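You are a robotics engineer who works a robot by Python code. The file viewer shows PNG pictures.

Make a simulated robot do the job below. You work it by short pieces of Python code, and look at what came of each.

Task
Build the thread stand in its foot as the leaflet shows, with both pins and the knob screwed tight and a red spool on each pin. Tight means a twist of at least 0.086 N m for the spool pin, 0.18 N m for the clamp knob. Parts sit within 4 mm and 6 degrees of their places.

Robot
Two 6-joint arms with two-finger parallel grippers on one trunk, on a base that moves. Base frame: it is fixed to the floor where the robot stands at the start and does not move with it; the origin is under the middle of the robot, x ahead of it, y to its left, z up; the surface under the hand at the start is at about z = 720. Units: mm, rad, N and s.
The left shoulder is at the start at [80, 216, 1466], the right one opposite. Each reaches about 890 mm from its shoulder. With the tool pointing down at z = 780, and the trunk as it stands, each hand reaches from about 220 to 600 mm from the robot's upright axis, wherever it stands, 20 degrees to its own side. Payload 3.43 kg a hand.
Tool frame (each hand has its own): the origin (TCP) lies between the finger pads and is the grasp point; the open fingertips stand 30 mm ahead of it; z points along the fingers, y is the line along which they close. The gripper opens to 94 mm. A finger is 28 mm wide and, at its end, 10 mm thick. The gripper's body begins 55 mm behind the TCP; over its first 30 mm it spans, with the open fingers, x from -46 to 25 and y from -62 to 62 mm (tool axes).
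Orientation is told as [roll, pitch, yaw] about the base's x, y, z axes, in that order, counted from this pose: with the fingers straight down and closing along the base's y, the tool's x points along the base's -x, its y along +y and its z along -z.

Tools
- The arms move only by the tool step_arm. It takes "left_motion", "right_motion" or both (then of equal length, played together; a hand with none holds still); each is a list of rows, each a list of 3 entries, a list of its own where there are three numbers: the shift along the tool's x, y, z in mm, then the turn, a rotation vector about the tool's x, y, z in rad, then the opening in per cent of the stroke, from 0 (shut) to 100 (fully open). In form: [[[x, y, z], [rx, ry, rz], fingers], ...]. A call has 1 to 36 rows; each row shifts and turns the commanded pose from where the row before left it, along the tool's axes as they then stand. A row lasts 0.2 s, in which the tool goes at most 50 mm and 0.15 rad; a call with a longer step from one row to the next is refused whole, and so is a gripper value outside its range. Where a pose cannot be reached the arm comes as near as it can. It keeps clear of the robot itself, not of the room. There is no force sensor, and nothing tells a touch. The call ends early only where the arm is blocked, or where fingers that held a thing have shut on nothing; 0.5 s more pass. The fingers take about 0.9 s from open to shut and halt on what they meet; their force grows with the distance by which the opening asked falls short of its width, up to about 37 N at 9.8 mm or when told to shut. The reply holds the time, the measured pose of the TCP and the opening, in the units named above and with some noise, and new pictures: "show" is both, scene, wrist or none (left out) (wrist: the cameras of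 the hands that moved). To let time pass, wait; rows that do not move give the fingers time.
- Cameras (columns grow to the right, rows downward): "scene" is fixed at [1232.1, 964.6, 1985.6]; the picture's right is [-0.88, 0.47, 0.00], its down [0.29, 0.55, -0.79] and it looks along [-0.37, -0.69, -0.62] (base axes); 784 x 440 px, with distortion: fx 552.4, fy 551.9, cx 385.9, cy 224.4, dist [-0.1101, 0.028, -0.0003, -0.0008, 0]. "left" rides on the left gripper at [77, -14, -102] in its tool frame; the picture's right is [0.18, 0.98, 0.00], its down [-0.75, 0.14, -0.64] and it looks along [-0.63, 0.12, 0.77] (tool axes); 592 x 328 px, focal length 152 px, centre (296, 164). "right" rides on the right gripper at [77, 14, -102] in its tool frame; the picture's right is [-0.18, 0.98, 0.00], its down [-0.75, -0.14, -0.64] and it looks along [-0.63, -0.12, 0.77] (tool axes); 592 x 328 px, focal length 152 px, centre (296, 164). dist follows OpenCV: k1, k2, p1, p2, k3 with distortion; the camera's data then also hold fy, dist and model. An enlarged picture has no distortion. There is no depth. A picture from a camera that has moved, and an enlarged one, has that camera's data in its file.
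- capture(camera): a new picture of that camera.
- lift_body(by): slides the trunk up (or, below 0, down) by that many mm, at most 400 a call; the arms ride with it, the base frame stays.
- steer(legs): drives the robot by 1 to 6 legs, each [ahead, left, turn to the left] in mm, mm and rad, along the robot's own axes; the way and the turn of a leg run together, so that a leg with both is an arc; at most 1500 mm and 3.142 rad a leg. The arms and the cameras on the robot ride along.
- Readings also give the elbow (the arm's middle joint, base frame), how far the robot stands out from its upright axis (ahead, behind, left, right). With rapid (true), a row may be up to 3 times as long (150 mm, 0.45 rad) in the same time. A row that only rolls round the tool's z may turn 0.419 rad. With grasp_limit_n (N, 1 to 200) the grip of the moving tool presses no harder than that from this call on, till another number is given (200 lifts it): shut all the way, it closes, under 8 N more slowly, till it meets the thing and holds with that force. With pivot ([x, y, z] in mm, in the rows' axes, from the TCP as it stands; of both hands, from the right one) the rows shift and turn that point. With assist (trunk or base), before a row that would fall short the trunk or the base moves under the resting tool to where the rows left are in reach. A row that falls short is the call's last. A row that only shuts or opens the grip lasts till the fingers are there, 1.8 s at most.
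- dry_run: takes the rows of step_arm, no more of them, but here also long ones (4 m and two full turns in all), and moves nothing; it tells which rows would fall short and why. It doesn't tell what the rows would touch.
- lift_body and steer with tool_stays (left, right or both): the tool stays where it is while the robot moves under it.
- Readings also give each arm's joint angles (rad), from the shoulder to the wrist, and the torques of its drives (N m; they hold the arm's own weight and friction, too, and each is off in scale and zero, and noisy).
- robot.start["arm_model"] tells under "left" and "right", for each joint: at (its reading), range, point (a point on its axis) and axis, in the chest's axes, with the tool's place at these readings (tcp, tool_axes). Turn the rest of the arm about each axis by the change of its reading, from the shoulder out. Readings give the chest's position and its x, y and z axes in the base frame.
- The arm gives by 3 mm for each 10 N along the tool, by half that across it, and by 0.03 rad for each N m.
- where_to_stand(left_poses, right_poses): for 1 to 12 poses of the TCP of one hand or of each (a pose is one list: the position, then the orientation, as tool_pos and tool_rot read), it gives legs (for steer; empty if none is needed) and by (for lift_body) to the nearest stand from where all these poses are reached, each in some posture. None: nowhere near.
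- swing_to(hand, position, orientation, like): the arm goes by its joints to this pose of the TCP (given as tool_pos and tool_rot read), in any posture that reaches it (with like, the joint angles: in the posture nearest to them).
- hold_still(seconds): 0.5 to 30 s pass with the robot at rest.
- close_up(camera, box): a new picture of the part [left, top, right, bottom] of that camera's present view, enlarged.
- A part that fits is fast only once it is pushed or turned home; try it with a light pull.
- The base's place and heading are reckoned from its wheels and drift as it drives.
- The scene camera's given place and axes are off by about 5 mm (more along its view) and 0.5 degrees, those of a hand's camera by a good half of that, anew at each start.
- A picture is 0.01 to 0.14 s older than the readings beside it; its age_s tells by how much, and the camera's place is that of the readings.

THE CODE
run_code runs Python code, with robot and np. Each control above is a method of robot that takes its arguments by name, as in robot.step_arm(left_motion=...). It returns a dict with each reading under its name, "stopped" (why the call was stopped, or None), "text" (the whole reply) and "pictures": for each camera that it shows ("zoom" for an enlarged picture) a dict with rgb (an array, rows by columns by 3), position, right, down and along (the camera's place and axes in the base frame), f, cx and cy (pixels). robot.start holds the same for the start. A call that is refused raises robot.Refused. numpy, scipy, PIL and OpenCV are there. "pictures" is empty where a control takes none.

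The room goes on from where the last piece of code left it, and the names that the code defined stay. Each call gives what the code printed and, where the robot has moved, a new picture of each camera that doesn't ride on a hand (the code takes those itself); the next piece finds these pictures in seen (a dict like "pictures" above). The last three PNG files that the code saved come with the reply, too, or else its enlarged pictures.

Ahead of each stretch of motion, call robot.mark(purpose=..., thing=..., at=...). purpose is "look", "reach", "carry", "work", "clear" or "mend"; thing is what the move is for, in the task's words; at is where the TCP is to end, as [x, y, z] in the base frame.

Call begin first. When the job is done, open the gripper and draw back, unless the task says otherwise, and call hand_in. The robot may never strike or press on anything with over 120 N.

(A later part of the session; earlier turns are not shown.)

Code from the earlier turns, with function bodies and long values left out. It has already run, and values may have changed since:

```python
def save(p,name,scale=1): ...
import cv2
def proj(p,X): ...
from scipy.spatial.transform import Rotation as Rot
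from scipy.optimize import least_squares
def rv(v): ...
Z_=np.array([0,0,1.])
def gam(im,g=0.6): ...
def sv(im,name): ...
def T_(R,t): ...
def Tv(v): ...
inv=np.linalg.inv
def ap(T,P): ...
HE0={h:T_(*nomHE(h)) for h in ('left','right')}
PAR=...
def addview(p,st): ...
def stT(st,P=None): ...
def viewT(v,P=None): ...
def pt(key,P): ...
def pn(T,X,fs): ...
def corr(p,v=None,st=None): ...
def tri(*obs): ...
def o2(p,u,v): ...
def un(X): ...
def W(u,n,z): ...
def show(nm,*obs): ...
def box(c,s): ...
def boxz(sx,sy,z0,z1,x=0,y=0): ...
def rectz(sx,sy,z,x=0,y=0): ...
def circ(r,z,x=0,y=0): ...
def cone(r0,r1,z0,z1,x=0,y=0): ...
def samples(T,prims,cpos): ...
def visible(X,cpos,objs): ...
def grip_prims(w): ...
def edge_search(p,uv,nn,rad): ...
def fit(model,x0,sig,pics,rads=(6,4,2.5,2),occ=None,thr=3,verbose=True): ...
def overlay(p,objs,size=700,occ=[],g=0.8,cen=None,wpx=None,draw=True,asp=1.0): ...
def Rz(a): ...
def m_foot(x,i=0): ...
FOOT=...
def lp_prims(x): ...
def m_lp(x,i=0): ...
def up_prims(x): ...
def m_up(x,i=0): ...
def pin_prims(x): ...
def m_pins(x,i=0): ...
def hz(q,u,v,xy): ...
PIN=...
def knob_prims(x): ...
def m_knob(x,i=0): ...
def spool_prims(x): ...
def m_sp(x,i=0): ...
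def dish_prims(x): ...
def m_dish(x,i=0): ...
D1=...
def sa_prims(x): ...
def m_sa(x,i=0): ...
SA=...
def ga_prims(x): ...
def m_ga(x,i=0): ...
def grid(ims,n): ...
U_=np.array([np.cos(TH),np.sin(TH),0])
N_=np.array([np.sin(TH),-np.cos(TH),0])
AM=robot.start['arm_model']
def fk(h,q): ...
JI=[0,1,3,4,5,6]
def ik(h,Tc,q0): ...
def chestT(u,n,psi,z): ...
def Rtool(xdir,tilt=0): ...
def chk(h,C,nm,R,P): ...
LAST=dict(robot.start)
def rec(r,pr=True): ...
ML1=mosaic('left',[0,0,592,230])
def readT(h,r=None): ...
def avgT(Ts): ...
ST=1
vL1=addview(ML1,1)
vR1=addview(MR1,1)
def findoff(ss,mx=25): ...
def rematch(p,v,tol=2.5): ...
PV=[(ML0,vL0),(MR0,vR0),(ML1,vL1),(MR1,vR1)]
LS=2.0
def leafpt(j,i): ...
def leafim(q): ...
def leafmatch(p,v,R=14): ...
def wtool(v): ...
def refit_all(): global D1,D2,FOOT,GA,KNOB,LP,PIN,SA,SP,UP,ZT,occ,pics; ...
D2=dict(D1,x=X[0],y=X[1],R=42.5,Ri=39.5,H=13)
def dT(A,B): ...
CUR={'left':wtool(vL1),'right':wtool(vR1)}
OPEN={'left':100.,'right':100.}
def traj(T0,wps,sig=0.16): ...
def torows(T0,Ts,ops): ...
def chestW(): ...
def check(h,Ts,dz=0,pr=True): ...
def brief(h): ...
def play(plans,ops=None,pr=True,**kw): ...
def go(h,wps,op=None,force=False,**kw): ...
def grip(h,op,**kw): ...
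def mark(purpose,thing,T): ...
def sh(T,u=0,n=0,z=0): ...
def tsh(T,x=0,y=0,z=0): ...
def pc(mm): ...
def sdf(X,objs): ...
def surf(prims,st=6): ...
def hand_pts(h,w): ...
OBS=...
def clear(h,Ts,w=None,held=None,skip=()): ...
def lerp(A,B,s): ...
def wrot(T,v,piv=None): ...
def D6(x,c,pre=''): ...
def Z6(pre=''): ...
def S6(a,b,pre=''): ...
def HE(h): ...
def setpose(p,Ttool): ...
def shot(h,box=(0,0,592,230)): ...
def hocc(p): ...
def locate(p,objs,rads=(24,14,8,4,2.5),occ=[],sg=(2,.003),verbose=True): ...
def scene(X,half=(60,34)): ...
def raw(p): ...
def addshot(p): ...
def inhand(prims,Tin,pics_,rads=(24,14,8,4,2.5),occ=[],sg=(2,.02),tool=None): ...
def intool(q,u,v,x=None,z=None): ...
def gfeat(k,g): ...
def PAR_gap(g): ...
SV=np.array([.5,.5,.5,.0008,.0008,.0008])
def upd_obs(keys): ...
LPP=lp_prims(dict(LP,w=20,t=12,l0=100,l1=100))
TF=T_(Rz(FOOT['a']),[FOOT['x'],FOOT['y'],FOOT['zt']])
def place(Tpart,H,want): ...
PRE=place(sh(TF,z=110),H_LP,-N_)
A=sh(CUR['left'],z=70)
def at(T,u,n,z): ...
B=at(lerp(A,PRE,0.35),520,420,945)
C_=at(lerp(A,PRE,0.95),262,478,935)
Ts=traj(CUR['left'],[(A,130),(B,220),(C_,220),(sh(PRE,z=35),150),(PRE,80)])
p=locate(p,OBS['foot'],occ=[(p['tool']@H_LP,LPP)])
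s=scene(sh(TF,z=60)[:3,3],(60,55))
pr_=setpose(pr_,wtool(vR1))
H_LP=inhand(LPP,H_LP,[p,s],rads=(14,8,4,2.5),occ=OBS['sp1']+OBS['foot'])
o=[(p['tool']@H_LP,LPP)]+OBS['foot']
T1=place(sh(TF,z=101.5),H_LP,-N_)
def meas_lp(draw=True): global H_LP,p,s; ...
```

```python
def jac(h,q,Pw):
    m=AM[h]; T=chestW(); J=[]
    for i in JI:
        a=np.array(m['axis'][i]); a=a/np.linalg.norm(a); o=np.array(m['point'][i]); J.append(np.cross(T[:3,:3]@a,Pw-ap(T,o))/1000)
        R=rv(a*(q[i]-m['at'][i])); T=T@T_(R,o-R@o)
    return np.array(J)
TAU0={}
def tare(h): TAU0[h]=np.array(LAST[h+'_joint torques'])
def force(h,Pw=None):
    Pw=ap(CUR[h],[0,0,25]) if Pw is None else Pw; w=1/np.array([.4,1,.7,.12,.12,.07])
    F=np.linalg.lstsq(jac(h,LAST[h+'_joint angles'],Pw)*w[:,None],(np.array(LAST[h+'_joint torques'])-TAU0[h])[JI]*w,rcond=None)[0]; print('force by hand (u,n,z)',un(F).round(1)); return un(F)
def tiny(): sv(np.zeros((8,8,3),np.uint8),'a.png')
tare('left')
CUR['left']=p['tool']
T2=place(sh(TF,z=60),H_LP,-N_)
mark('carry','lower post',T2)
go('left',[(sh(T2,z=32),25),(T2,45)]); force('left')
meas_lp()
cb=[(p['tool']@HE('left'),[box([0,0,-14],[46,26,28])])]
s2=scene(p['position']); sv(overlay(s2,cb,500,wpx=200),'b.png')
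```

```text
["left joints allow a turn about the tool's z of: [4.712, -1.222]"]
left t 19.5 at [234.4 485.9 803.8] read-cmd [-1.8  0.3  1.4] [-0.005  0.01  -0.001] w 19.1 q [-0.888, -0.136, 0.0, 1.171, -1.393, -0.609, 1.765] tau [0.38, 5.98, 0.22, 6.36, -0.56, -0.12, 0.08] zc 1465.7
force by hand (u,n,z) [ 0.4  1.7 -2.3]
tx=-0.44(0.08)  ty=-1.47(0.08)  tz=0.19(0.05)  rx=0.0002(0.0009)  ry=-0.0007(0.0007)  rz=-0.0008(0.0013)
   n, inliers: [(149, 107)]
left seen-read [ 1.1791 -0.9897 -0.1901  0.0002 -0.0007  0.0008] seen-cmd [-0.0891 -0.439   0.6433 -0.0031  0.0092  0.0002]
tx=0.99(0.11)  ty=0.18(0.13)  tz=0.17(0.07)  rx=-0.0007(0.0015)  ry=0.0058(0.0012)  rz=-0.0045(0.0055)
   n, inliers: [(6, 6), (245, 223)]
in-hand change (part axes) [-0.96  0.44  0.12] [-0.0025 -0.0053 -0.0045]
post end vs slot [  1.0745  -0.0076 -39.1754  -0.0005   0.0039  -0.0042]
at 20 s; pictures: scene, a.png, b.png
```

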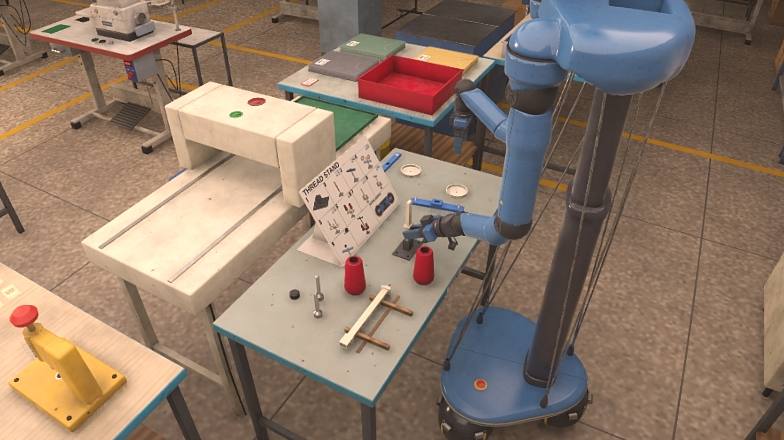

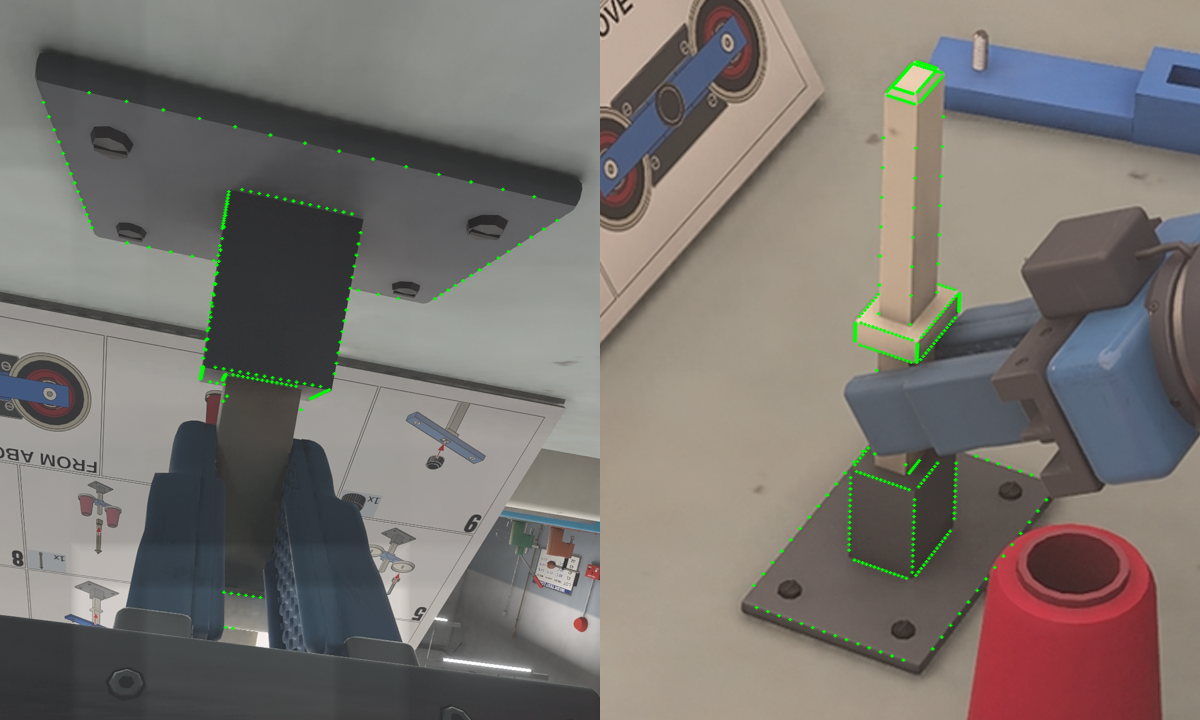

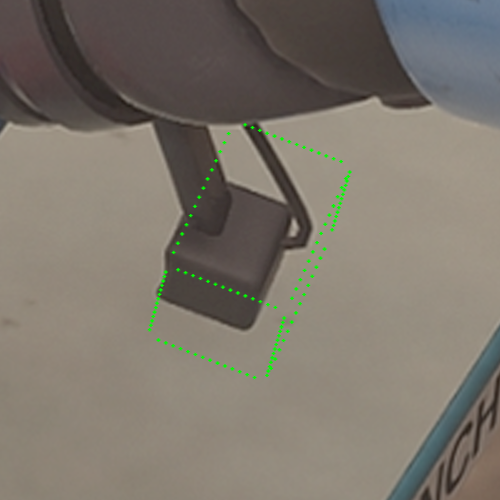

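```python
def hand_pts(h,w):
    pr=[box([0,0,-90],[50,96,70]),box([0,0,-58],[36,w+32,22]),box([-35,0,-85],[22,42,45]),cone(42,45,-250,-120),box([62,HE0[h][1,3],-118],[50,20,14])]
    for s in(-1,1): pr+=[box([0,s*(w/2+5),15],[28,10,30.6]),box([0,s*(w/2+7.5),-20],[30,15,60])]
    return np.vstack([surf(pr),ap(HE0[h],surf([box([0,0,-14],[32,30,30])]))])
def zfit(prims,T,s,occ=[],rads=(10,6,4,2.5),lat=0.03,tilt=0.003,piv=None):
    c=T[:3,3] if piv is None else piv
    x=fit(lambda x,i:[(D6(x,c)@T,prims)],Z6(),dict(tx=lat,ty=lat,tz=5,rx=tilt,ry=tilt,rz=.01),[s],rads=rads,occ=[occ]); return D6(x,c)@T
tare('left')
T3=sh(CUR['left'],z=-7); mark('work','lower post',T3)
go('left',[(T3,15)]); force('left')
s=scene(sh(TF,z=110)[:3,3]); TL=zfit(LPP,sh(TF,z=60),s,[(CUR['left'],grip_prims(20))]+OBS['foot'],piv=TF[:3,3])
sv(overlay(s,[(TL,LPP)],500,[(CUR['left'],grip_prims(20))]+OBS['foot']),'a.png')
```

```text
["left joints allow a turn about the tool's z of: [4.712, -1.222]"]
left t 20.6 at [234.4 485.9 796.8] read-cmd [-0.1  0.3  6.8] [-0.017  0.014  0.004] w 19.1 q [-0.895, -0.127, 0.0, 1.152, -1.424, -0.62, 1.798] tau [-1.75, 1.63, 0.29, 0.14, 1.28, 1.48, 0.16] zc 1466.9
force by hand (u,n,z) [ -3.9  -2.2 -15.4]
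tx=-0.0101(0.0294)  ty=0.0064(0.0298)  tz=0.30(0.21)  rx=-0.0069(0.0017)  ry=-0.0122(0.0011)  rz=-0.0013(0.0048)
   n, inliers: [(245, 221)]
at 21 s; pictures: scene, a.png
```

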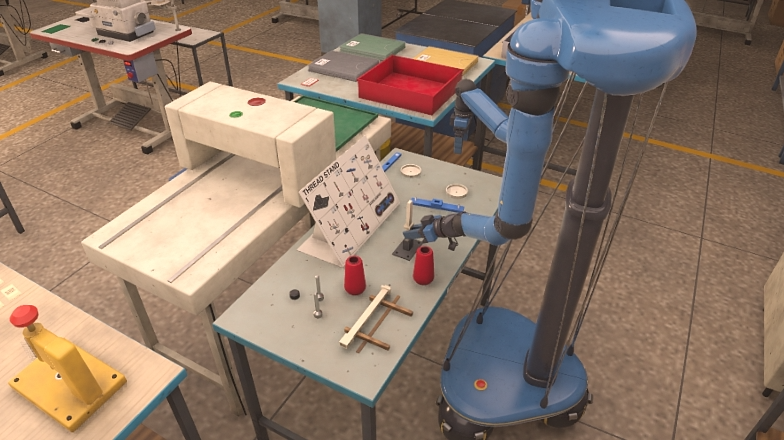

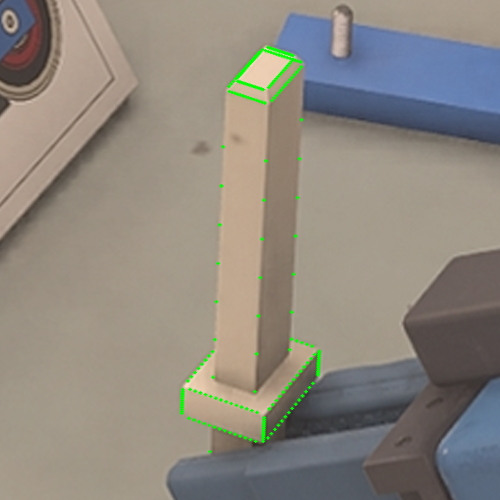

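```python
def leafcrop(q,x0,y0,w,h,sc):
    i,j=np.mgrid[0:int(h*sc),0:int(w*sc)]; uv=proj(q,leafpt((x0+j/sc)*LS,(y0+i/sc)*LS)).astype(np.float32); return cv2.remap(q['rgb'],uv[...,0],uv[...,1],cv2.INTER_CUBIC)
pp=shot('left',(60,60,420,215))
sv(gam(leafcrop(corr(ML1,vL1),0,0,420,300,4),.8),'a.png')
sv(gam(leafcrop(pp,0,120,420,180,4),.8),'b.png')
```

```text
at 21 s; pictures: a.png, b.png
```

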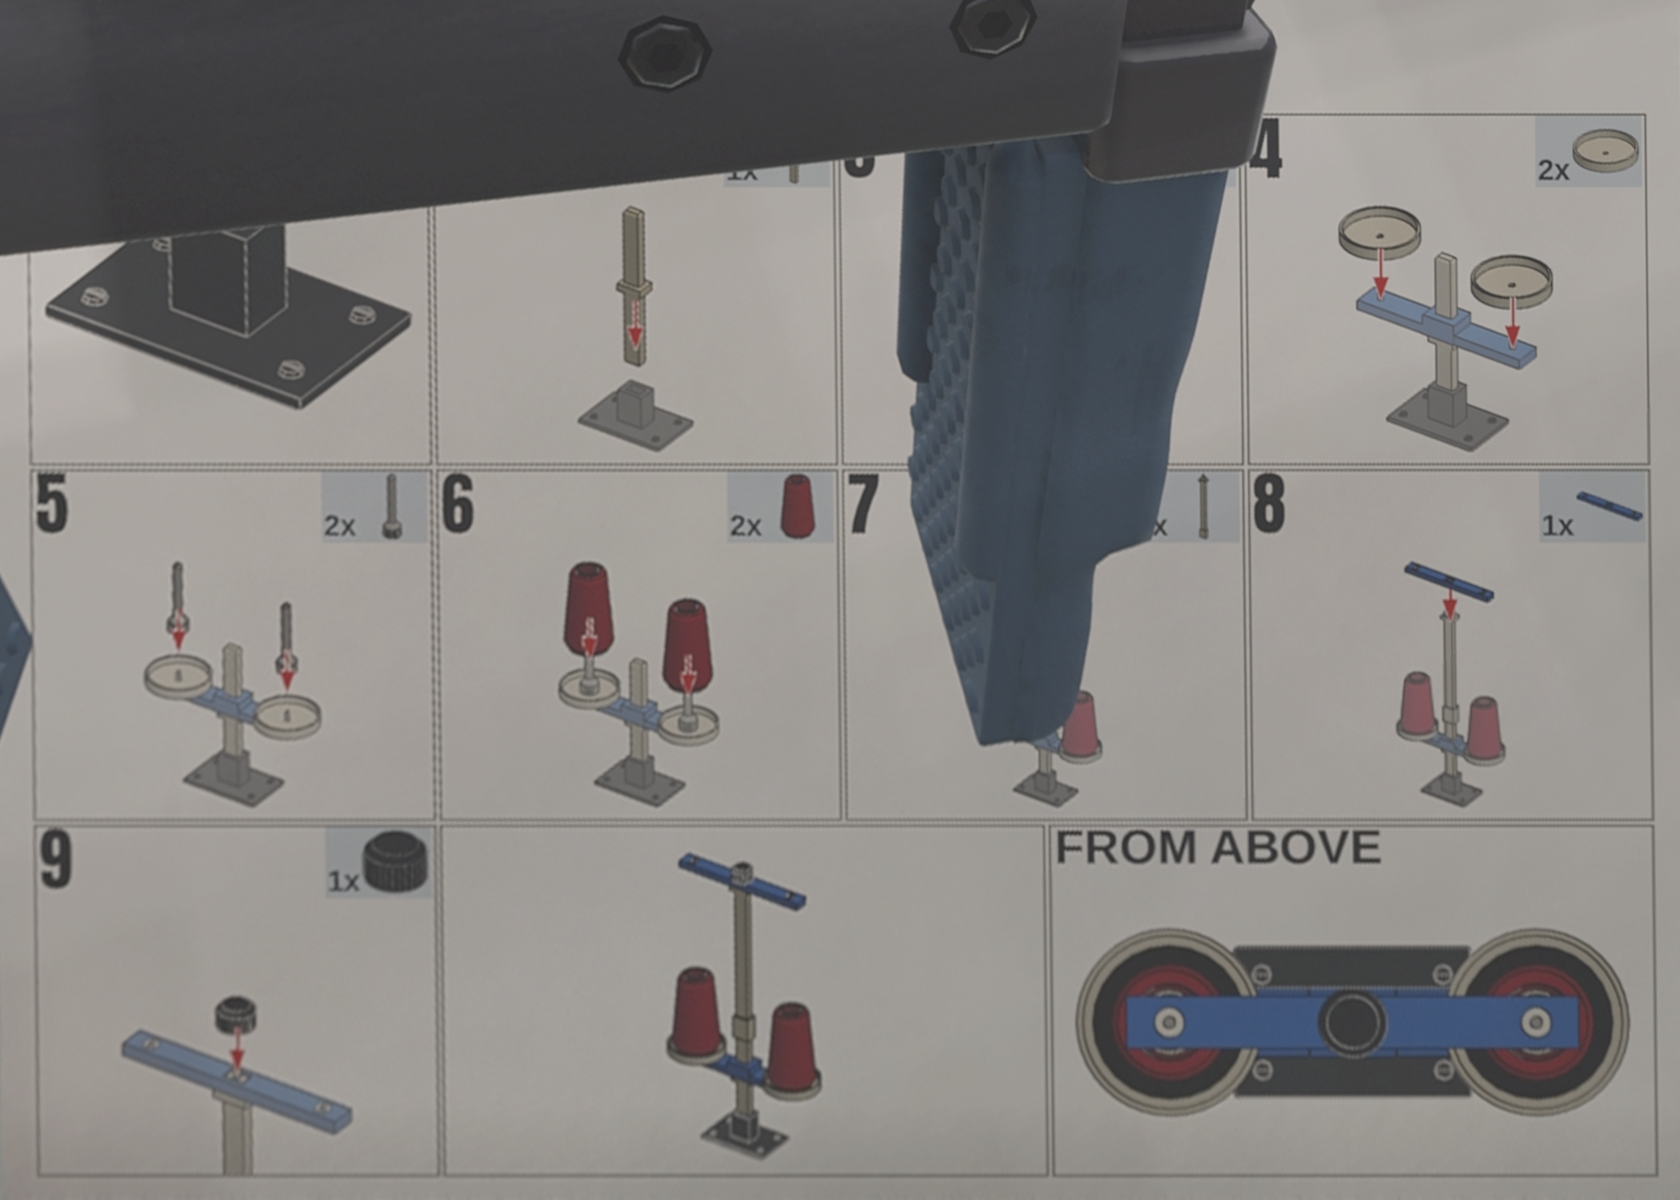

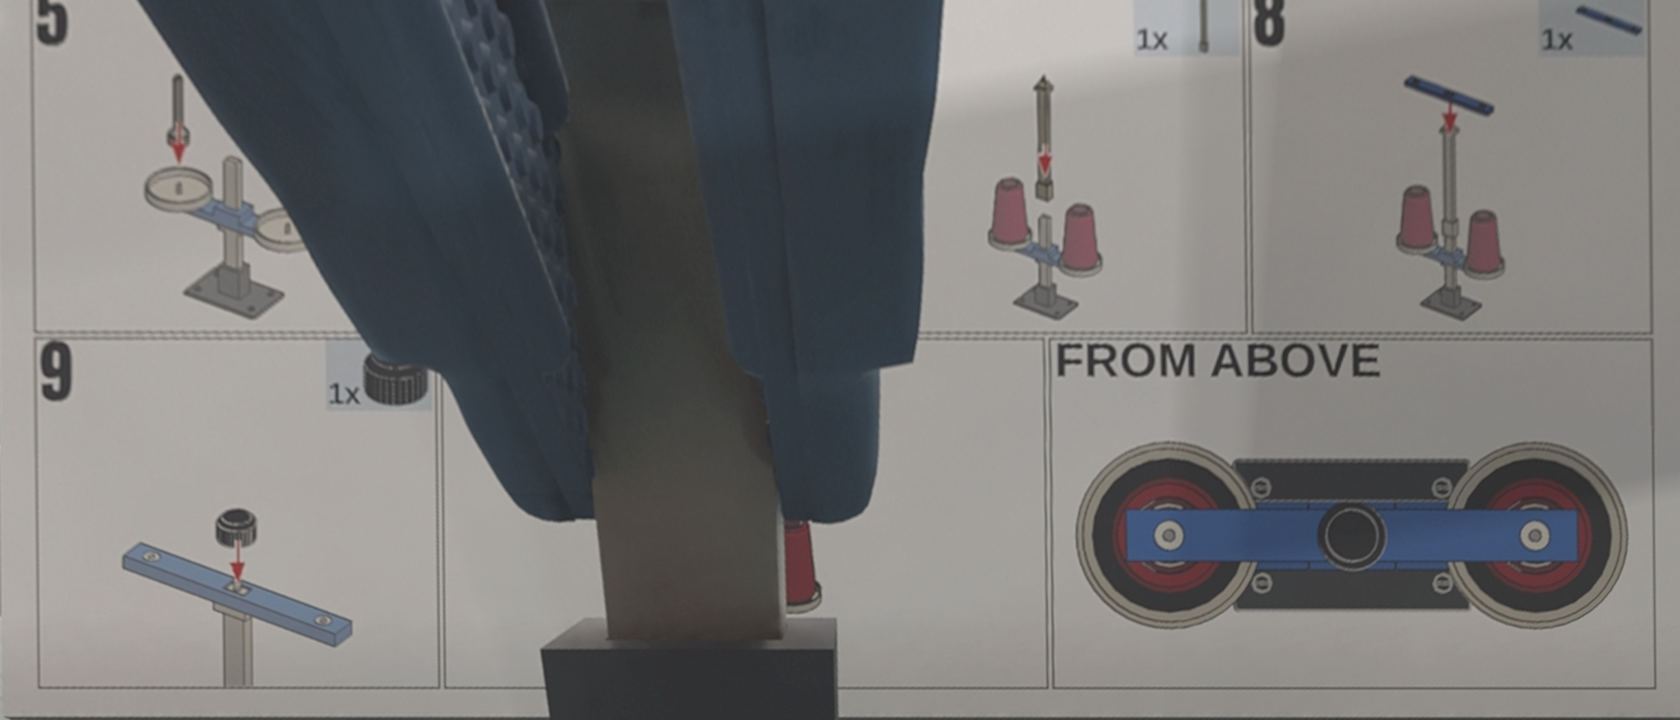

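```python
T4=sh(CUR['left'],z=10); mark('work','lower post',T4)
go('left',[(T4,25)]); force('left')
s=scene(sh(TF,z=110)[:3,3]); TL=zfit(LPP,sh(TF,z=60),s,[(CUR['left'],grip_prims(20))]+OBS['foot'],piv=TF[:3,3])
p=shot('left',(160,0,420,160)); p=locate(p,OBS['foot'],occ=[(p['tool']@H_LP,LPP)])
print('post end vs slot',dT(place(TF,np.eye(4),(p['tool']@H_LP)[:3,0]),tsh(p['tool']@H_LP,z=-100)))
tiny()
```

```text
["left joints allow a turn about the tool's z of: [4.712, -1.222]"]
left t 21.7 at [234.4 485.9 806.8] read-cmd [-0.9  0.6 -0.7] [-0.003  0.01   0.   ] w 19.1 q [-0.89, -0.141, 0.0, 1.189, -1.375, -0.613, 1.744] tau [0.38, 6.38, 0.6, 7.18, -0.68, -0.16, 0.1] zc 1466.2
force by hand (u,n,z) [-0.  -0.1  1.4]
tx=0.0055(0.0294)  ty=-0.0030(0.0298)  tz=3.39(0.20)  rx=0.0011(0.0017)  ry=-0.0002(0.0011)  rz=-0.0073(0.0048)
   n, inliers: [(245, 227)]
tx=0.14(0.09)  ty=-0.28(0.08)  tz=0.14(0.04)  rx=0.0054(0.0010)  ry=-0.0018(0.0011)  rz=0.0068(0.0015)
   n, inliers: [(154, 125)]
left seen-read [ 0.0437 -0.3119 -0.141  -0.0036 -0.0045 -0.0068] seen-cmd [-0.1371  0.7592 -0.5577 -0.0058  0.0058 -0.0068]
post end vs slot [  0.6227   1.4096 -37.3272  -0.0032   0.0005  -0.0113]
at 22 s; pictures: scene, a.png
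```

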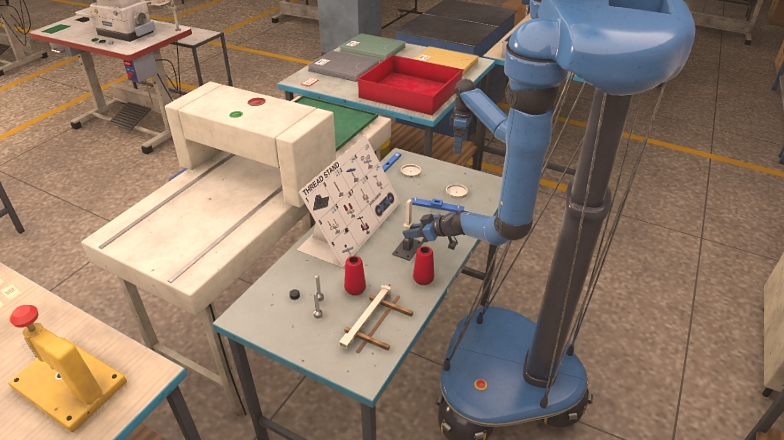

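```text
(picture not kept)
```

```python
T5=sh(CUR['left'],z=-16); mark('work','lower post',T5)
go('left',[(T5,25)]); force('left')
s=scene(sh(TF,z=110)[:3,3]); TL=zfit(LPP,sh(TF,z=60),s,[(CUR['left'],grip_prims(20))]+OBS['foot'],piv=TF[:3,3]-Z_*20,tilt=.01)
p=shot('left',(160,0,420,160)); p=locate(p,OBS['foot'],occ=[(p['tool']@H_LP,LPP)])
print('post end vs slot',dT(place(TF,np.eye(4),(p['tool']@H_LP)[:3,0]),tsh(p['tool']@H_LP,z=-100)))
tiny()
```

```text
["left joints allow a turn about the tool's z of: [4.887, -1.047]"]
left t 23.2 at [234.4 485.9 790.8] read-cmd [-1.4  1.1 14.7] [-0.029  0.01   0.007] w 19.1 q [-0.899, -0.119, 0.0, 1.131, -1.459, -0.627, 1.841] tau [-2.0, -2.36, 0.13, -4.39, 2.23, 2.67, 0.06] zc 1466.6
force by hand (u,n,z) [ -5.6  -1.2 -26.1]
tx=0.0051(0.0296)  ty=-0.0028(0.0299)  tz=0.58(0.30)  rx=-0.0047(0.0022)  ry=-0.0067(0.0014)  rz=-0.0060(0.0049)
   n, inliers: [(246, 221)]
tx=0.11(0.13)  ty=-1.76(0.13)  tz=1.66(0.04)  rx=0.0044(0.0015)  ry=-0.0050(0.0014)  rz=-0.0024(0.0016)
   n, inliers: [(148, 116)]
left seen-read [ 0.8604 -1.5372 -1.6704 -0.0009 -0.0066  0.0024] seen-cmd [-0.6223 -1.1681 12.0817 -0.03    0.0047  0.0092]
post end vs slot [  0.3571   1.374  -40.2004  -0.0274  -0.0006   0.0046]
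at 23 s; pictures: scene, a.png
```

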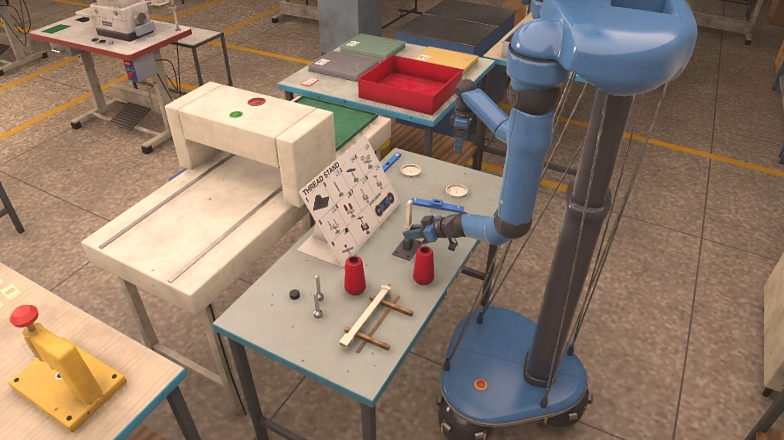

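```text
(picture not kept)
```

```python
def play(plans,ops=None,pr=True,**kw):
    ops=ops or {}; n=max(len(v) for v in plans.values()); full={}
    for h,Ts in plans.items():
        Ts=Ts+[Ts[-1]]*(n-len(Ts)); o=ops.get(h,OPEN[h]); o=[o]*n if np.isscalar(o) else list(o)+[o[-1]]*(n-len(o)); full[h]=(Ts,o)
    for a in range(0,n,36):
        r=robot.step_arm(**{h+'_motion':torows(CUR[h],Ts[a:a+36],o[a:a+36]) for h,(Ts,o) in full.items()},**kw); rec(r,False)
        for h,(Ts,o) in full.items(): CUR[h]=Ts[a:a+36][-1]; OPEN[h]=o[a:a+36][-1]
        if r['stopped']: print('STOPPED',r['text']); raise RuntimeError(r['stopped'])
        extra=[l for l in r['text'].split('\n') if l.split(':')[0] not in robot.start and 'allow a turn' not in l]
        if extra: print(extra)
    if pr:
        for h in plans: brief(h)
    return r
def dry(h,Ts):
    t=robot.dry_run(**{h+'_motion':torows(CUR[h],Ts[:36],[OPEN[h]]*36)})['text']; print(t); return 'short' not in t
TL=sh(TF,z=60); OBS['lp']=[(TL,LPP)]
U0=sh(CUR['left'],z=11.5)
HOV=T_(Rtool(-N_),[PIN['x2'],PIN['y2'],1005])
A=tsh(U0,z=-45); B=at(lerp(A,HOV,0.15),255,440,945); C_=at(lerp(A,HOV,0.5),380,520,985)
Ts=[lerp(CUR['left'],U0,.5),U0,U0,U0]+traj(U0,[(A,110),(B,200),(C_,220),(HOV,220)])
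ok=check('left',Ts); clear('left',Ts[3:],44)
TSA=m_sa(SA)[0][0]; SAP=sa_prims(dict(SA,L=210,w=32,t=12,hl=40,hh=24,sh=28,d=85,hx=20.65,hy=12.65))
G_SA=T_(Rtool(-TSA[:3,0]),ap(TSA,[43,0,33]))
CUR['right']=wtool(vR1)
Tr=traj(CUR['right'],[(sh(G_SA,z=90),200),(sh(G_SA,z=50),120)]); ok2=check('right',Tr); clear('right',Tr,60)
print(ok,ok2,dry('left',Ts),dry('right',Tr))
```

```text
left 21 rows: err 0.0 margin 0.24 maxstep 0.32 minelbow 1.12 elbowz 1103 min|q6| 0.59 end [ 0.18  0.59  0.    1.16 -0.   -1.76 -0.35]
left hand {'table': (47, 0), 'foot': (11, 0), 'sp1': (36, 3), 'lp': (7, 0)}
right 10 rows: err 0.0 margin 0.15 maxstep 0.10 minelbow 1.30 elbowz 1103 min|q6| 1.36 end [ 0.18  0.06  0.    1.3  -0.   -1.36 -0.22]
right hand {'table': (53, 9), 'sa': (33, 9)}
every row is in reach
every row is in reach
True True True True
at 23 s; pictures: scene
```

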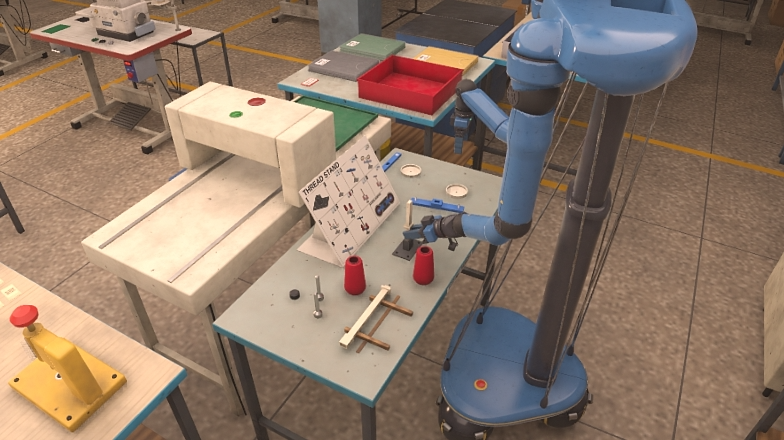

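```python
def torows(T0,Ts,ops):
    rows=[]
    for A,B,o in zip([T0]+Ts,Ts,ops):
        D=inv(A)@B; rows.append([(D[:3,3].round(5)+0.).tolist(),(Rot.from_matrix(D[:3,:3]).as_rotvec().round(8)+0.).tolist(),float(o)])
    return rows
mark('clear','lower post',HOV)
play({'left':Ts[:3]+Ts[4:]},{'left':[0,0,pc(44)]})
mark('reach','spool arm',G_SA)
play({'right':Tr},{'right':pc(58)})
p=shot('right'); p=locate(p,[(TSA,SAP)]+m_dish(D2)+OBS['foot']); PSA=p
pl=shot('left'); pl=locate(pl,OBS['foot']+OBS['up']+OBS['pin1']+OBS['pin2']+OBS['knob'],occ=OBS['sp1']+OBS['sp2'],rads=(10,6,4,2.5)); PLH=pl
sv(overlay(p,[(TSA,SAP)],600,hocc(p)),'a.png'); save(pl,'b.png',0.4)
```

```text
left t 28.1 at [ 584.4  642.5 1005. ] read-cmd [-1.9  0.7  4.8] [-0.003  0.004 -0.005] w 44.1 q [0.178, 0.579, 0.0, 1.204, -0.003, -1.778, -0.354] tau [-0.18, 18.84, 0.37, 7.82, -0.02, 0.01, 0.07] zc 1466.5
right t 30.5 at [-35.7 561.1 801.7] read-cmd [0.9 1.6 1.3] [ 0.004 -0.002  0.   ] w 58.0 q [0.183, 0.059, 0.0, 1.309, 0.0, -1.374, -0.215] tau [-0.22, 10.37, -0.07, 6.71, -0.01, 0.03, 0.02] zc 1465.8
tx=0.28(0.03)  ty=0.04(0.05)  tz=1.21(0.05)  rx=0.0001(0.0006)  ry=0.0013(0.0004)  rz=-0.0000(0.0001)
   n, inliers: [(550, 477)]
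right seen-read [-0.2531 -0.1144 -1.213  -0.0008  0.001   0.    ] seen-cmd [ 0.5345  1.3021 -0.57    0.0038  0.0002 -0.001 ]
tx=-0.63(0.15)  ty=-0.39(0.13)  tz=0.04(0.18)  rx=-0.0004(0.0005)  ry=0.0037(0.0006)  rz=-0.0003(0.0005)
   n, inliers: [(626, 529)]
left seen-read [ 0.7423  0.016  -0.033  -0.0017  0.0033  0.0003] seen-cmd [-1.3356  0.3788  3.7431 -0.0061  0.0075 -0.004 ]
at 30 s; pictures: scene, a.png, b.png
```

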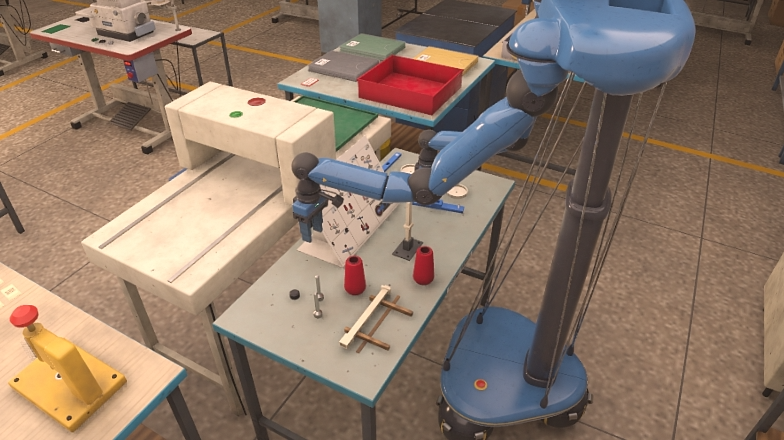

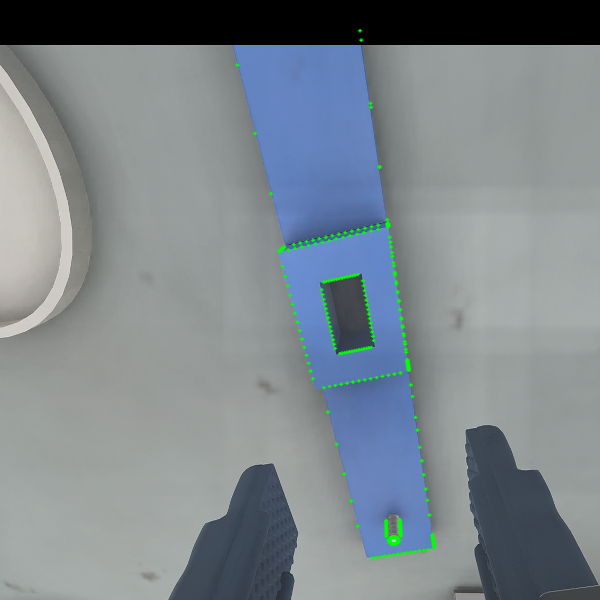

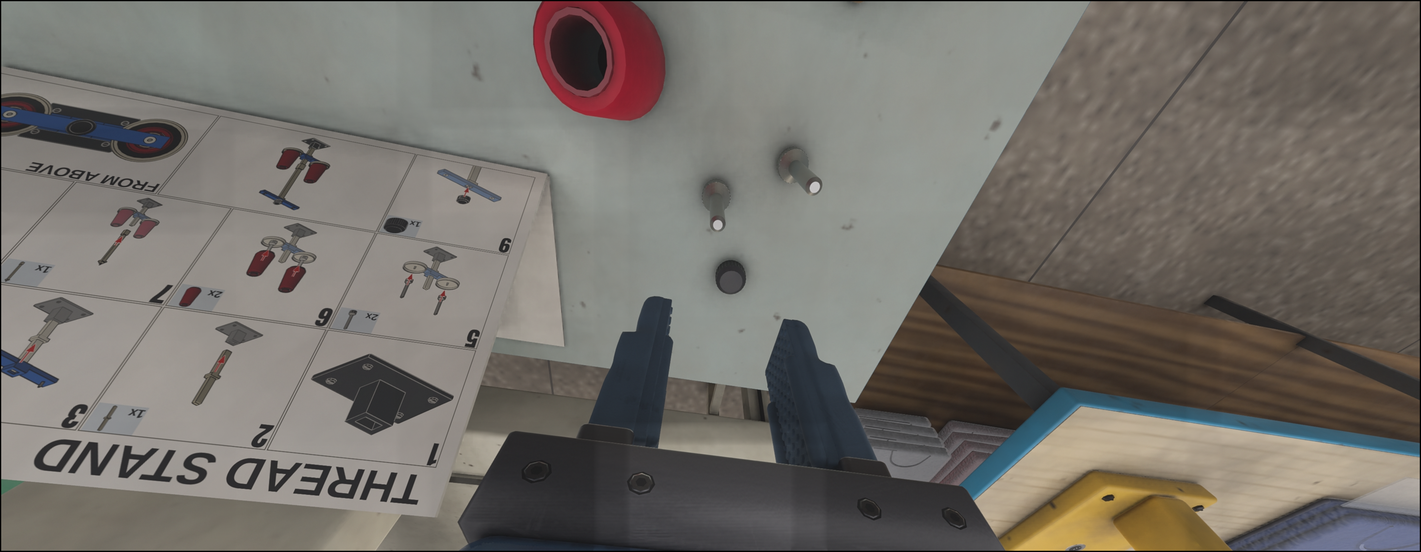

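```python
CUR['left']=PLH['tool']; CUR['right']=PSA['tool']
go('right',[(G_SA,100)]); grip('right',0)
p=shot('right',(0,0,592,215)); p=locate(p,m_dish(D2)+OBS['foot']+m_dish(D1),rads=(14,8,4,2.5),sg=(1,.001)); PSA2=p
H_SA=inhand(SAP,inv(p['tool'])@TSA,[p],rads=(14,8,4,2.5),sg=(1,.005)); print(H_SA)
sv(overlay(p,[(p['tool']@H_SA,SAP)],700,hocc(p)),'a.png')
CUR['right']=p['tool']
TOP=sh(TL,z=100)
PRE=place(sh(TOP,z=8),H_SA,U_); print(un(PRE[:3,3]))
A=sh(CUR['right'],z=60); B=at(lerp(A,PRE,.75),50,520,960); C_=sh(PRE,u=-70,z=22)
Ts=traj(CUR['right'],[(A,150),(B,220),(C_,200),(sh(PRE,z=15),150),(PRE,60)])
check('right',Ts); clear('right',Ts,32,(H_SA,SAP),skip=['sa']); dry('right',Ts)
```

```text
right t 31.8 at [-35.7 561.1 751.7] read-cmd [-0.2 -0.8 -0.6] [-0.005 -0.004 -0.001] w 58.0 q [0.182, 0.115, 0.0, 1.07, -0.003, -1.18, -0.213] tau [0.44, 10.36, 0.11, 6.14, -0.01, 0.07, -0.03] zc 1465.8
right t 33.5 at [-35.7 561.1 751.7] read-cmd [-0.4  0.6 -0.6] [-0.006 -0.004 -0.001] w 31.3 q [0.183, 0.112, 0.0, 1.077, -0.003, -1.182, -0.215] tau [0.4, 10.2, 0.21, 6.95, 0.01, -0.03, -0.05] zc 1465.8
tx=0.34(0.04)  ty=-0.53(0.03)  tz=0.54(0.03)  rx=0.0002(0.0003)  ry=0.0016(0.0003)  rz=0.0010(0.0002)
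   n, inliers: [(200, 191)]
right seen-read [ 0.0065 -0.6248 -0.5417 -0.0011  0.0012 -0.001 ] seen-cmd [-0.3296 -0.5212  0.0092 -0.0072 -0.0026 -0.0014]
tx=-0.84(0.03)  ty=0.25(0.03)  tz=1.03(0.11)  rx=0.0006(0.0020)  ry=0.0010(0.0021)  rz=-0.0008(0.0005)
   n, inliers: [(215, 209)]
in-hand change (part axes) [-0.81 -0.4   1.08] [-0.0002  0.0011 -0.0008]
[[-1.      0.0006 -0.0077 43.4368]
 [ 0.0006  1.     -0.0038 -0.1112]
 [ 0.0077 -0.0038 -1.     31.6488]
 [ 0.      0.      0.      1.    ]]
[190.9573 504.7039 964.6799]
right 22 rows: err 0.0 margin 0.04 maxstep 0.19 minelbow 1.09 elbowz 1102 min|q6| 1.19 end [-0.46  0.07  0.    1.81 -0.   -1.89  2.2 ]
right hand {'table': (5, 0), 'lp': (25, 21)}
  held {'table': (4, 0), 'leaflet': (34, 0), 'd2': (56, 0), 'lp': (11, 21)}
every row is in reach
at 34 s; pictures: scene, a.png
```

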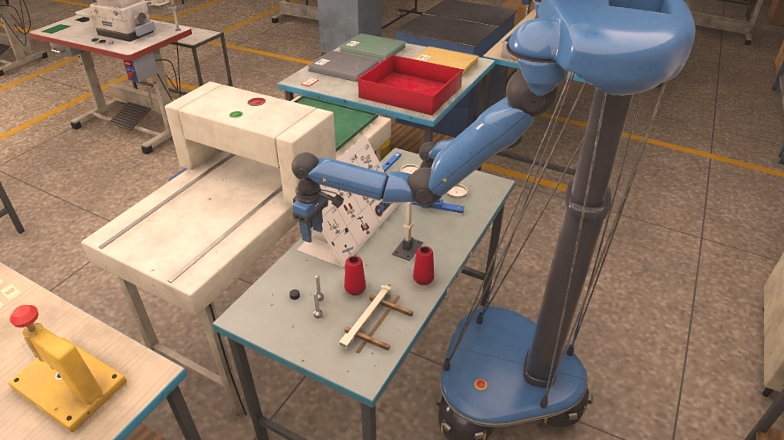

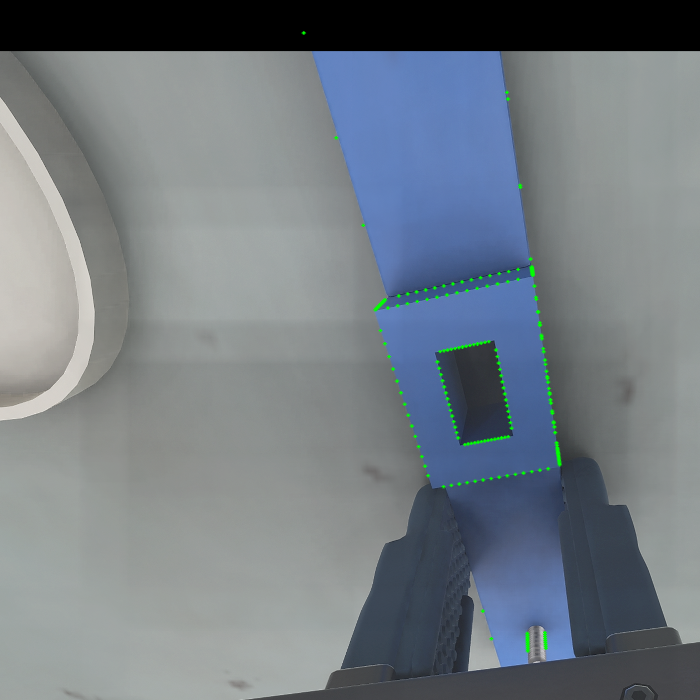

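```python
def postfit(pics_,occs,prims=None,T0=None,rads=(8,5,3,2)):
    T0=sh(TF,z=60) if T0 is None else T0; c=TF[:3,3]-Z_*19; prims=prims or LPP
    x=fit(lambda x,i:[(D6(x,c)@T0,prims)],Z6(),dict(tx=.1,ty=.1,tz=.1,rx=.01,ry=.01,rz=.015),pics_,rads=rads,occ=[o+OBS['foot'] for o in occs]); T=D6(x,c)@T0
    print('top vs nominal',dT(sh(TF,z=160),tsh(T,z=100))); return T
s=scene(sh(TF,z=110)[:3,3])
ps=[s,PSA,PSA2]; oc=[[],hocc(PSA),hocc(PSA2)]
TL=postfit(ps,oc)
sv(np.hstack([overlay(q,[(TL,LPP)],500,o+OBS['foot']) for q,o in zip(ps,oc)]),'a.png')
```

```text
tx=-0.0041(0.0882)  ty=-0.0167(0.0926)  tz=0.0190(0.0952)  rx=0.0006(0.0012)  ry=-0.0001(0.0010)  rz=0.0002(0.0055)
   n, inliers: [(206, 179), (0, 0), (0, 0)]
top vs nominal [-0.0878  0.0843  0.019   0.0004  0.0004  0.0002]
at 34 s; pictures: a.png
```

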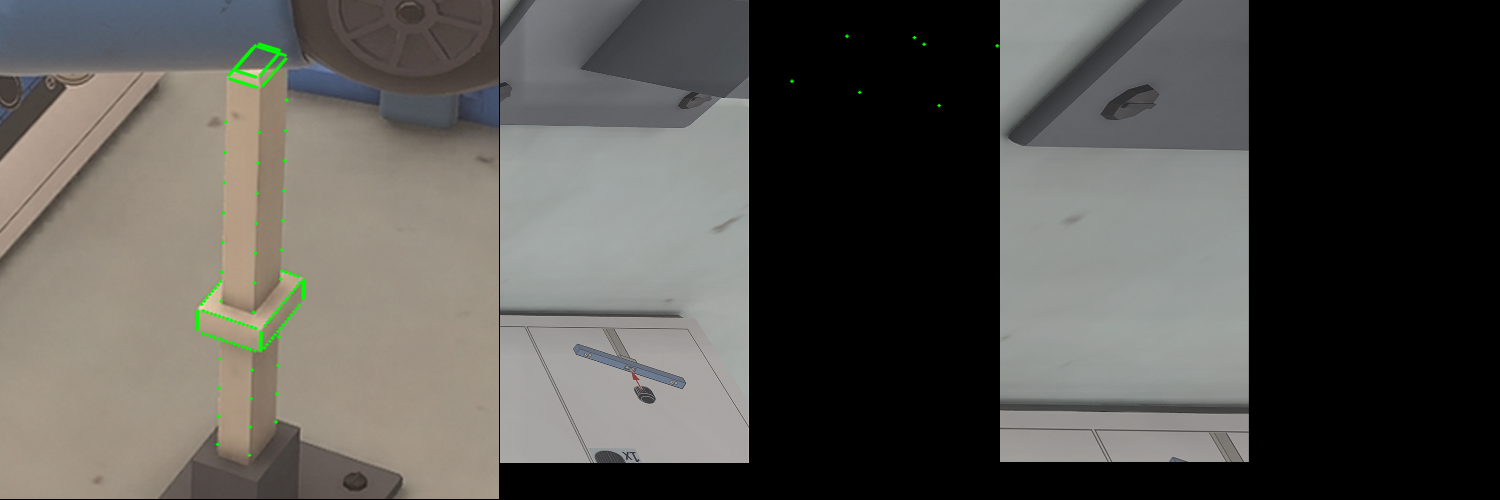

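```python
def locate2(p,objs=[],occ=[],rads=(8,4,2.5),sg=(.7,.001)):
    "hand pose from the table's spots, the leaflet's print and the readings"
    s=raw(p); v=addview(s,s['st']); v['T']=s['read']@HE0[s['cam']]; k='v%d'%v['id']
    n=(rematch(s,v,3),leafmatch(s,v)); PV.append((s,v))
    X=np.array([pt(o[0],PAR) for o in v['obs']]).reshape(-1,3); xy=np.array([o[1] for o in v['obs']]).reshape(-1,2); sg_=np.array([o[2] for o in v['obs']])
    def f(x): return np.concatenate([x/[.7,.7,.7,.0012,.0012,.0012],((pn(viewT(v,{**PAR,k:x}),X,PAR[v['cam']][6])-xy)/sg_[:,None]).ravel()])
    r=least_squares(f,np.zeros(6),x_scale=SV,loss='cauchy',f_scale=2); PAR[k]=r.x
    q=setpose(p,wtool(v)); print(p['cam'],'spots,leaf',n,'rms %.2f'%np.sqrt(np.mean(r.fun**2)),'seen-read',dT(stT(p['st'])@p['read'],q['tool']),'seen-cmd',dT(CUR[p['cam']],q['tool'])); return q
H_SA[2,3]=32.3
mark('carry','spool arm',sh(PRE,z=-103))
play({'right':Ts}); del OBS['sa']
p=locate2(shot('right',(0,0,592,215)))
H_SA=inhand(SAP,H_SA,[p],rads=(14,8,4,2.5),sg=(.3,.005))
print('hole vs top',dT(place(TOP,np.eye(4),(p['tool']@H_SA)[:3,0]),p['tool']@H_SA))
s=scene(TOP[:3,3])
TOPF=[(TOP,[rectz(16.7,8.7,0),rectz(20,12,-2.6)])]
sv(np.hstack([overlay(p,TOPF+[(p['tool']@H_SA,[rectz(20.65,12.65,0),rectz(20.65,12.65,24)])],700,wpx=300),overlay(s,[(p['tool']@H_SA,SAP),(TL,LPP)],700)]),'a.png'); save(p,'b.png',.4)
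```

```text
right t 38.3 at [191.  504.7 964.7] read-cmd [0.1 1.  1.8] [0.008 0.001 0.007] w 31.3 q [-0.457, 0.08, 0.0, 1.805, 0.002, -1.899, 2.194] tau [-0.41, 11.64, 0.02, 7.47, 0.01, 0.04, 0.04] zc 1465.8
right spots,leaf (6, 12) rms 0.76 seen-read [ 0.0831  0.2557 -0.6524 -0.0004 -0.0008  0.0005] seen-cmd [-0.0376  1.2192  1.2774  0.0076  0.0005  0.0066]
tx=-0.02(0.03)  ty=-0.01(0.03)  tz=0.54(0.11)  rx=0.0012(0.0020)  ry=-0.0009(0.0021)  rz=-0.0005(0.0005)
   n, inliers: [(217, 204)]
in-hand change (part axes) [-0.02 -0.    0.6 ] [-0.0005  0.0014 -0.0005]
hole vs top [-0.0062  0.6835  9.2529  0.0082  0.0019  0.0061]
at 38 s; pictures: scene, a.png, b.png
```

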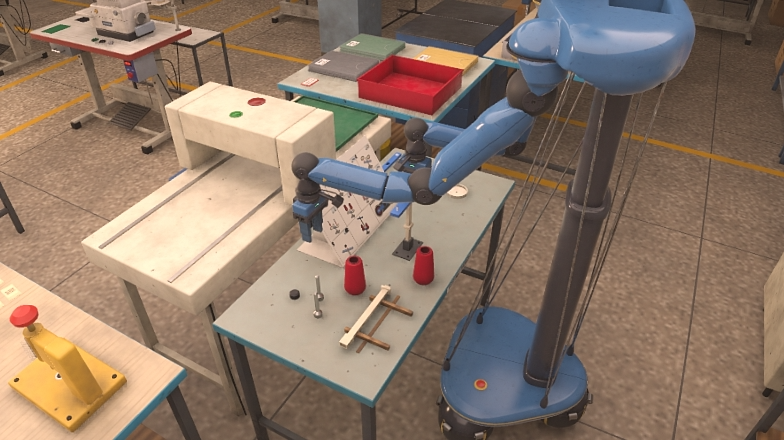

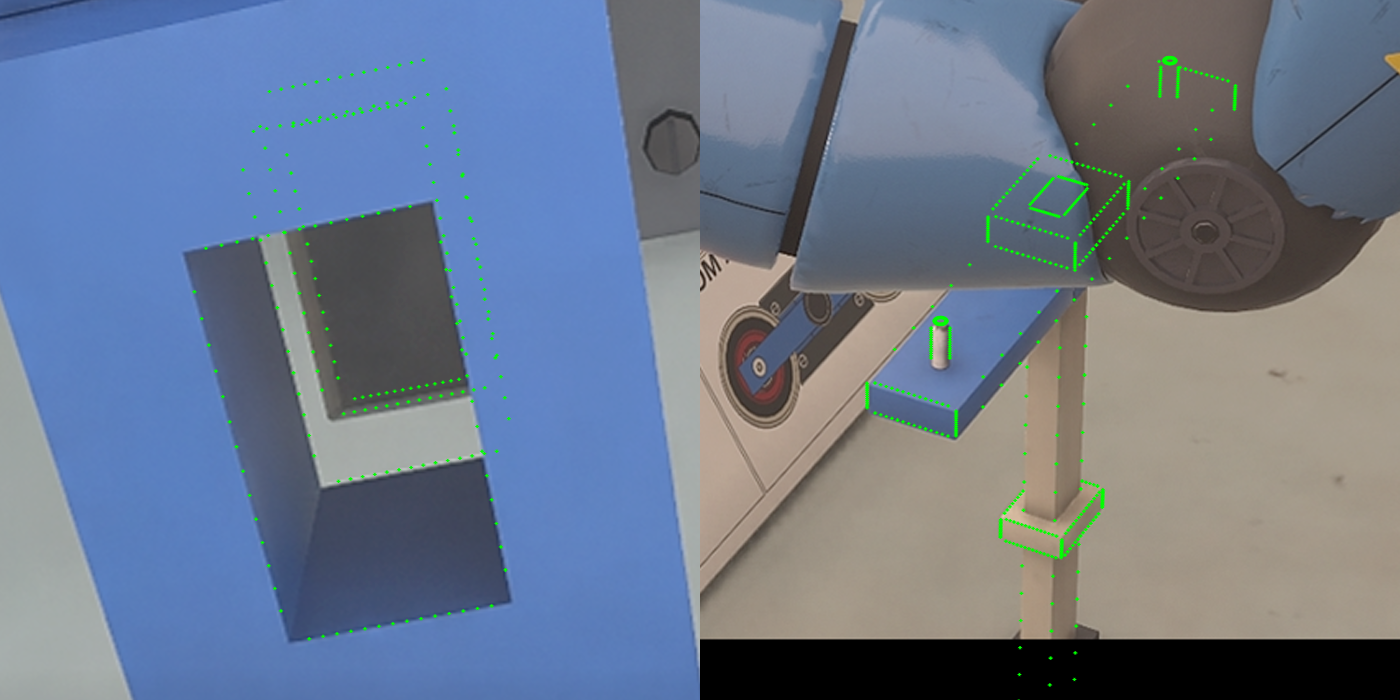

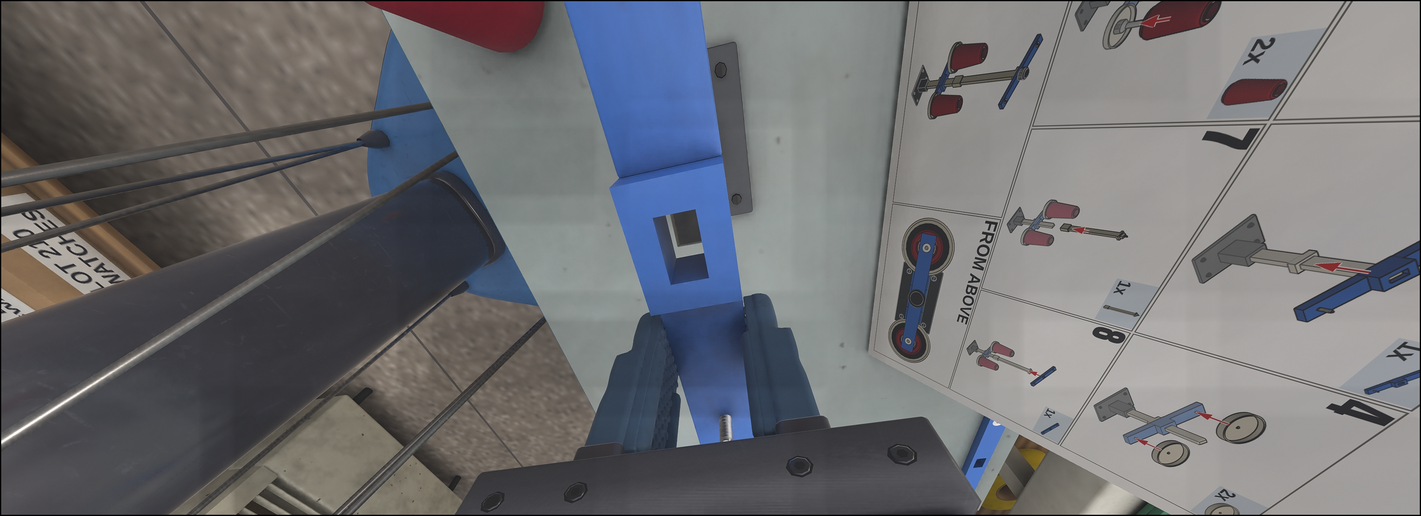

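```python
def err(h): return dT(CUR[h],stT(ST)@readT(h))
CUR['right']=p['tool']; tare('right')
E=sh(place(TOP,H_SA,U_),u=-0.2,n=-0.3)
go('right',[(sh(E,z=4),25),(sh(E,z=-10),25)]); F=force('right')
if err('right')[2]<3:
    go('right',[(sh(E,z=-85),70),(sh(E,z=-97.5),30)]); force('right')
p=locate2(shot('right',(0,0,592,215)))
H_SA=inhand(SAP,H_SA,[p],rads=(14,8,4,2.5),sg=(.3,.005),occ=OBS['lp'])
print('hole vs top',dT(place(TOP,np.eye(4),(p['tool']@H_SA)[:3,0]),p['tool']@H_SA))
s=scene(TL[:3,3])
sv(np.hstack([overlay(q,[(p['tool']@H_SA,SAP),(TL,LPP)],650,hocc(p)) for q in(p,s)]),'a.png')
```

```text
right t 39.8 at [190.8 504.4 946.8] read-cmd [-0.7  0.  -0.2] [ 0.002  0.004 -0.003] w 31.3 q [-0.459, 0.063, 0.0, 1.768, -0.002, -1.838, 2.204] tau [0.07, 10.32, -0.02, 8.14, 0.04, 0.07, 0.01] zc 1465.8
force by hand (u,n,z) [-0.1  0.1 -0.2]
right t 42.3 at [190.8 504.4 859.3] read-cmd [-0.  -0.3  2.5] [-0.     0.009 -0.001] w 31.3 q [-0.459, 0.063, 0.0, 1.501, 0.003, -1.566, 2.204] tau [-0.78, 8.5, 0.33, 6.11, -0.03, 0.41, 0.08] zc 1465.9
force by hand (u,n,z) [ 0.9  1.2 -7.7]
right spots,leaf (6, 7) rms 0.50 seen-read [ 0.824   0.472  -0.13   -0.0007 -0.0004  0.0002] seen-cmd [ 0.8804 -0.0598  2.6719 -0.0006  0.0099 -0.002 ]
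tx=0.02(0.04)  ty=-0.03(0.04)  tz=-0.13(0.16)  rx=0.0012(0.0022)  ry=0.0011(0.0023)  rz=-0.0001(0.0005)
   n, inliers: [(168, 144)]
in-hand change (part axes) [ 0.01 -0.01 -0.15] [-0.0016 -0.0003 -0.0001]
hole vs top [  0.9832  -0.2626 -94.5481   0.001    0.0096  -0.0021]
at 42 s; pictures: scene, a.png
```

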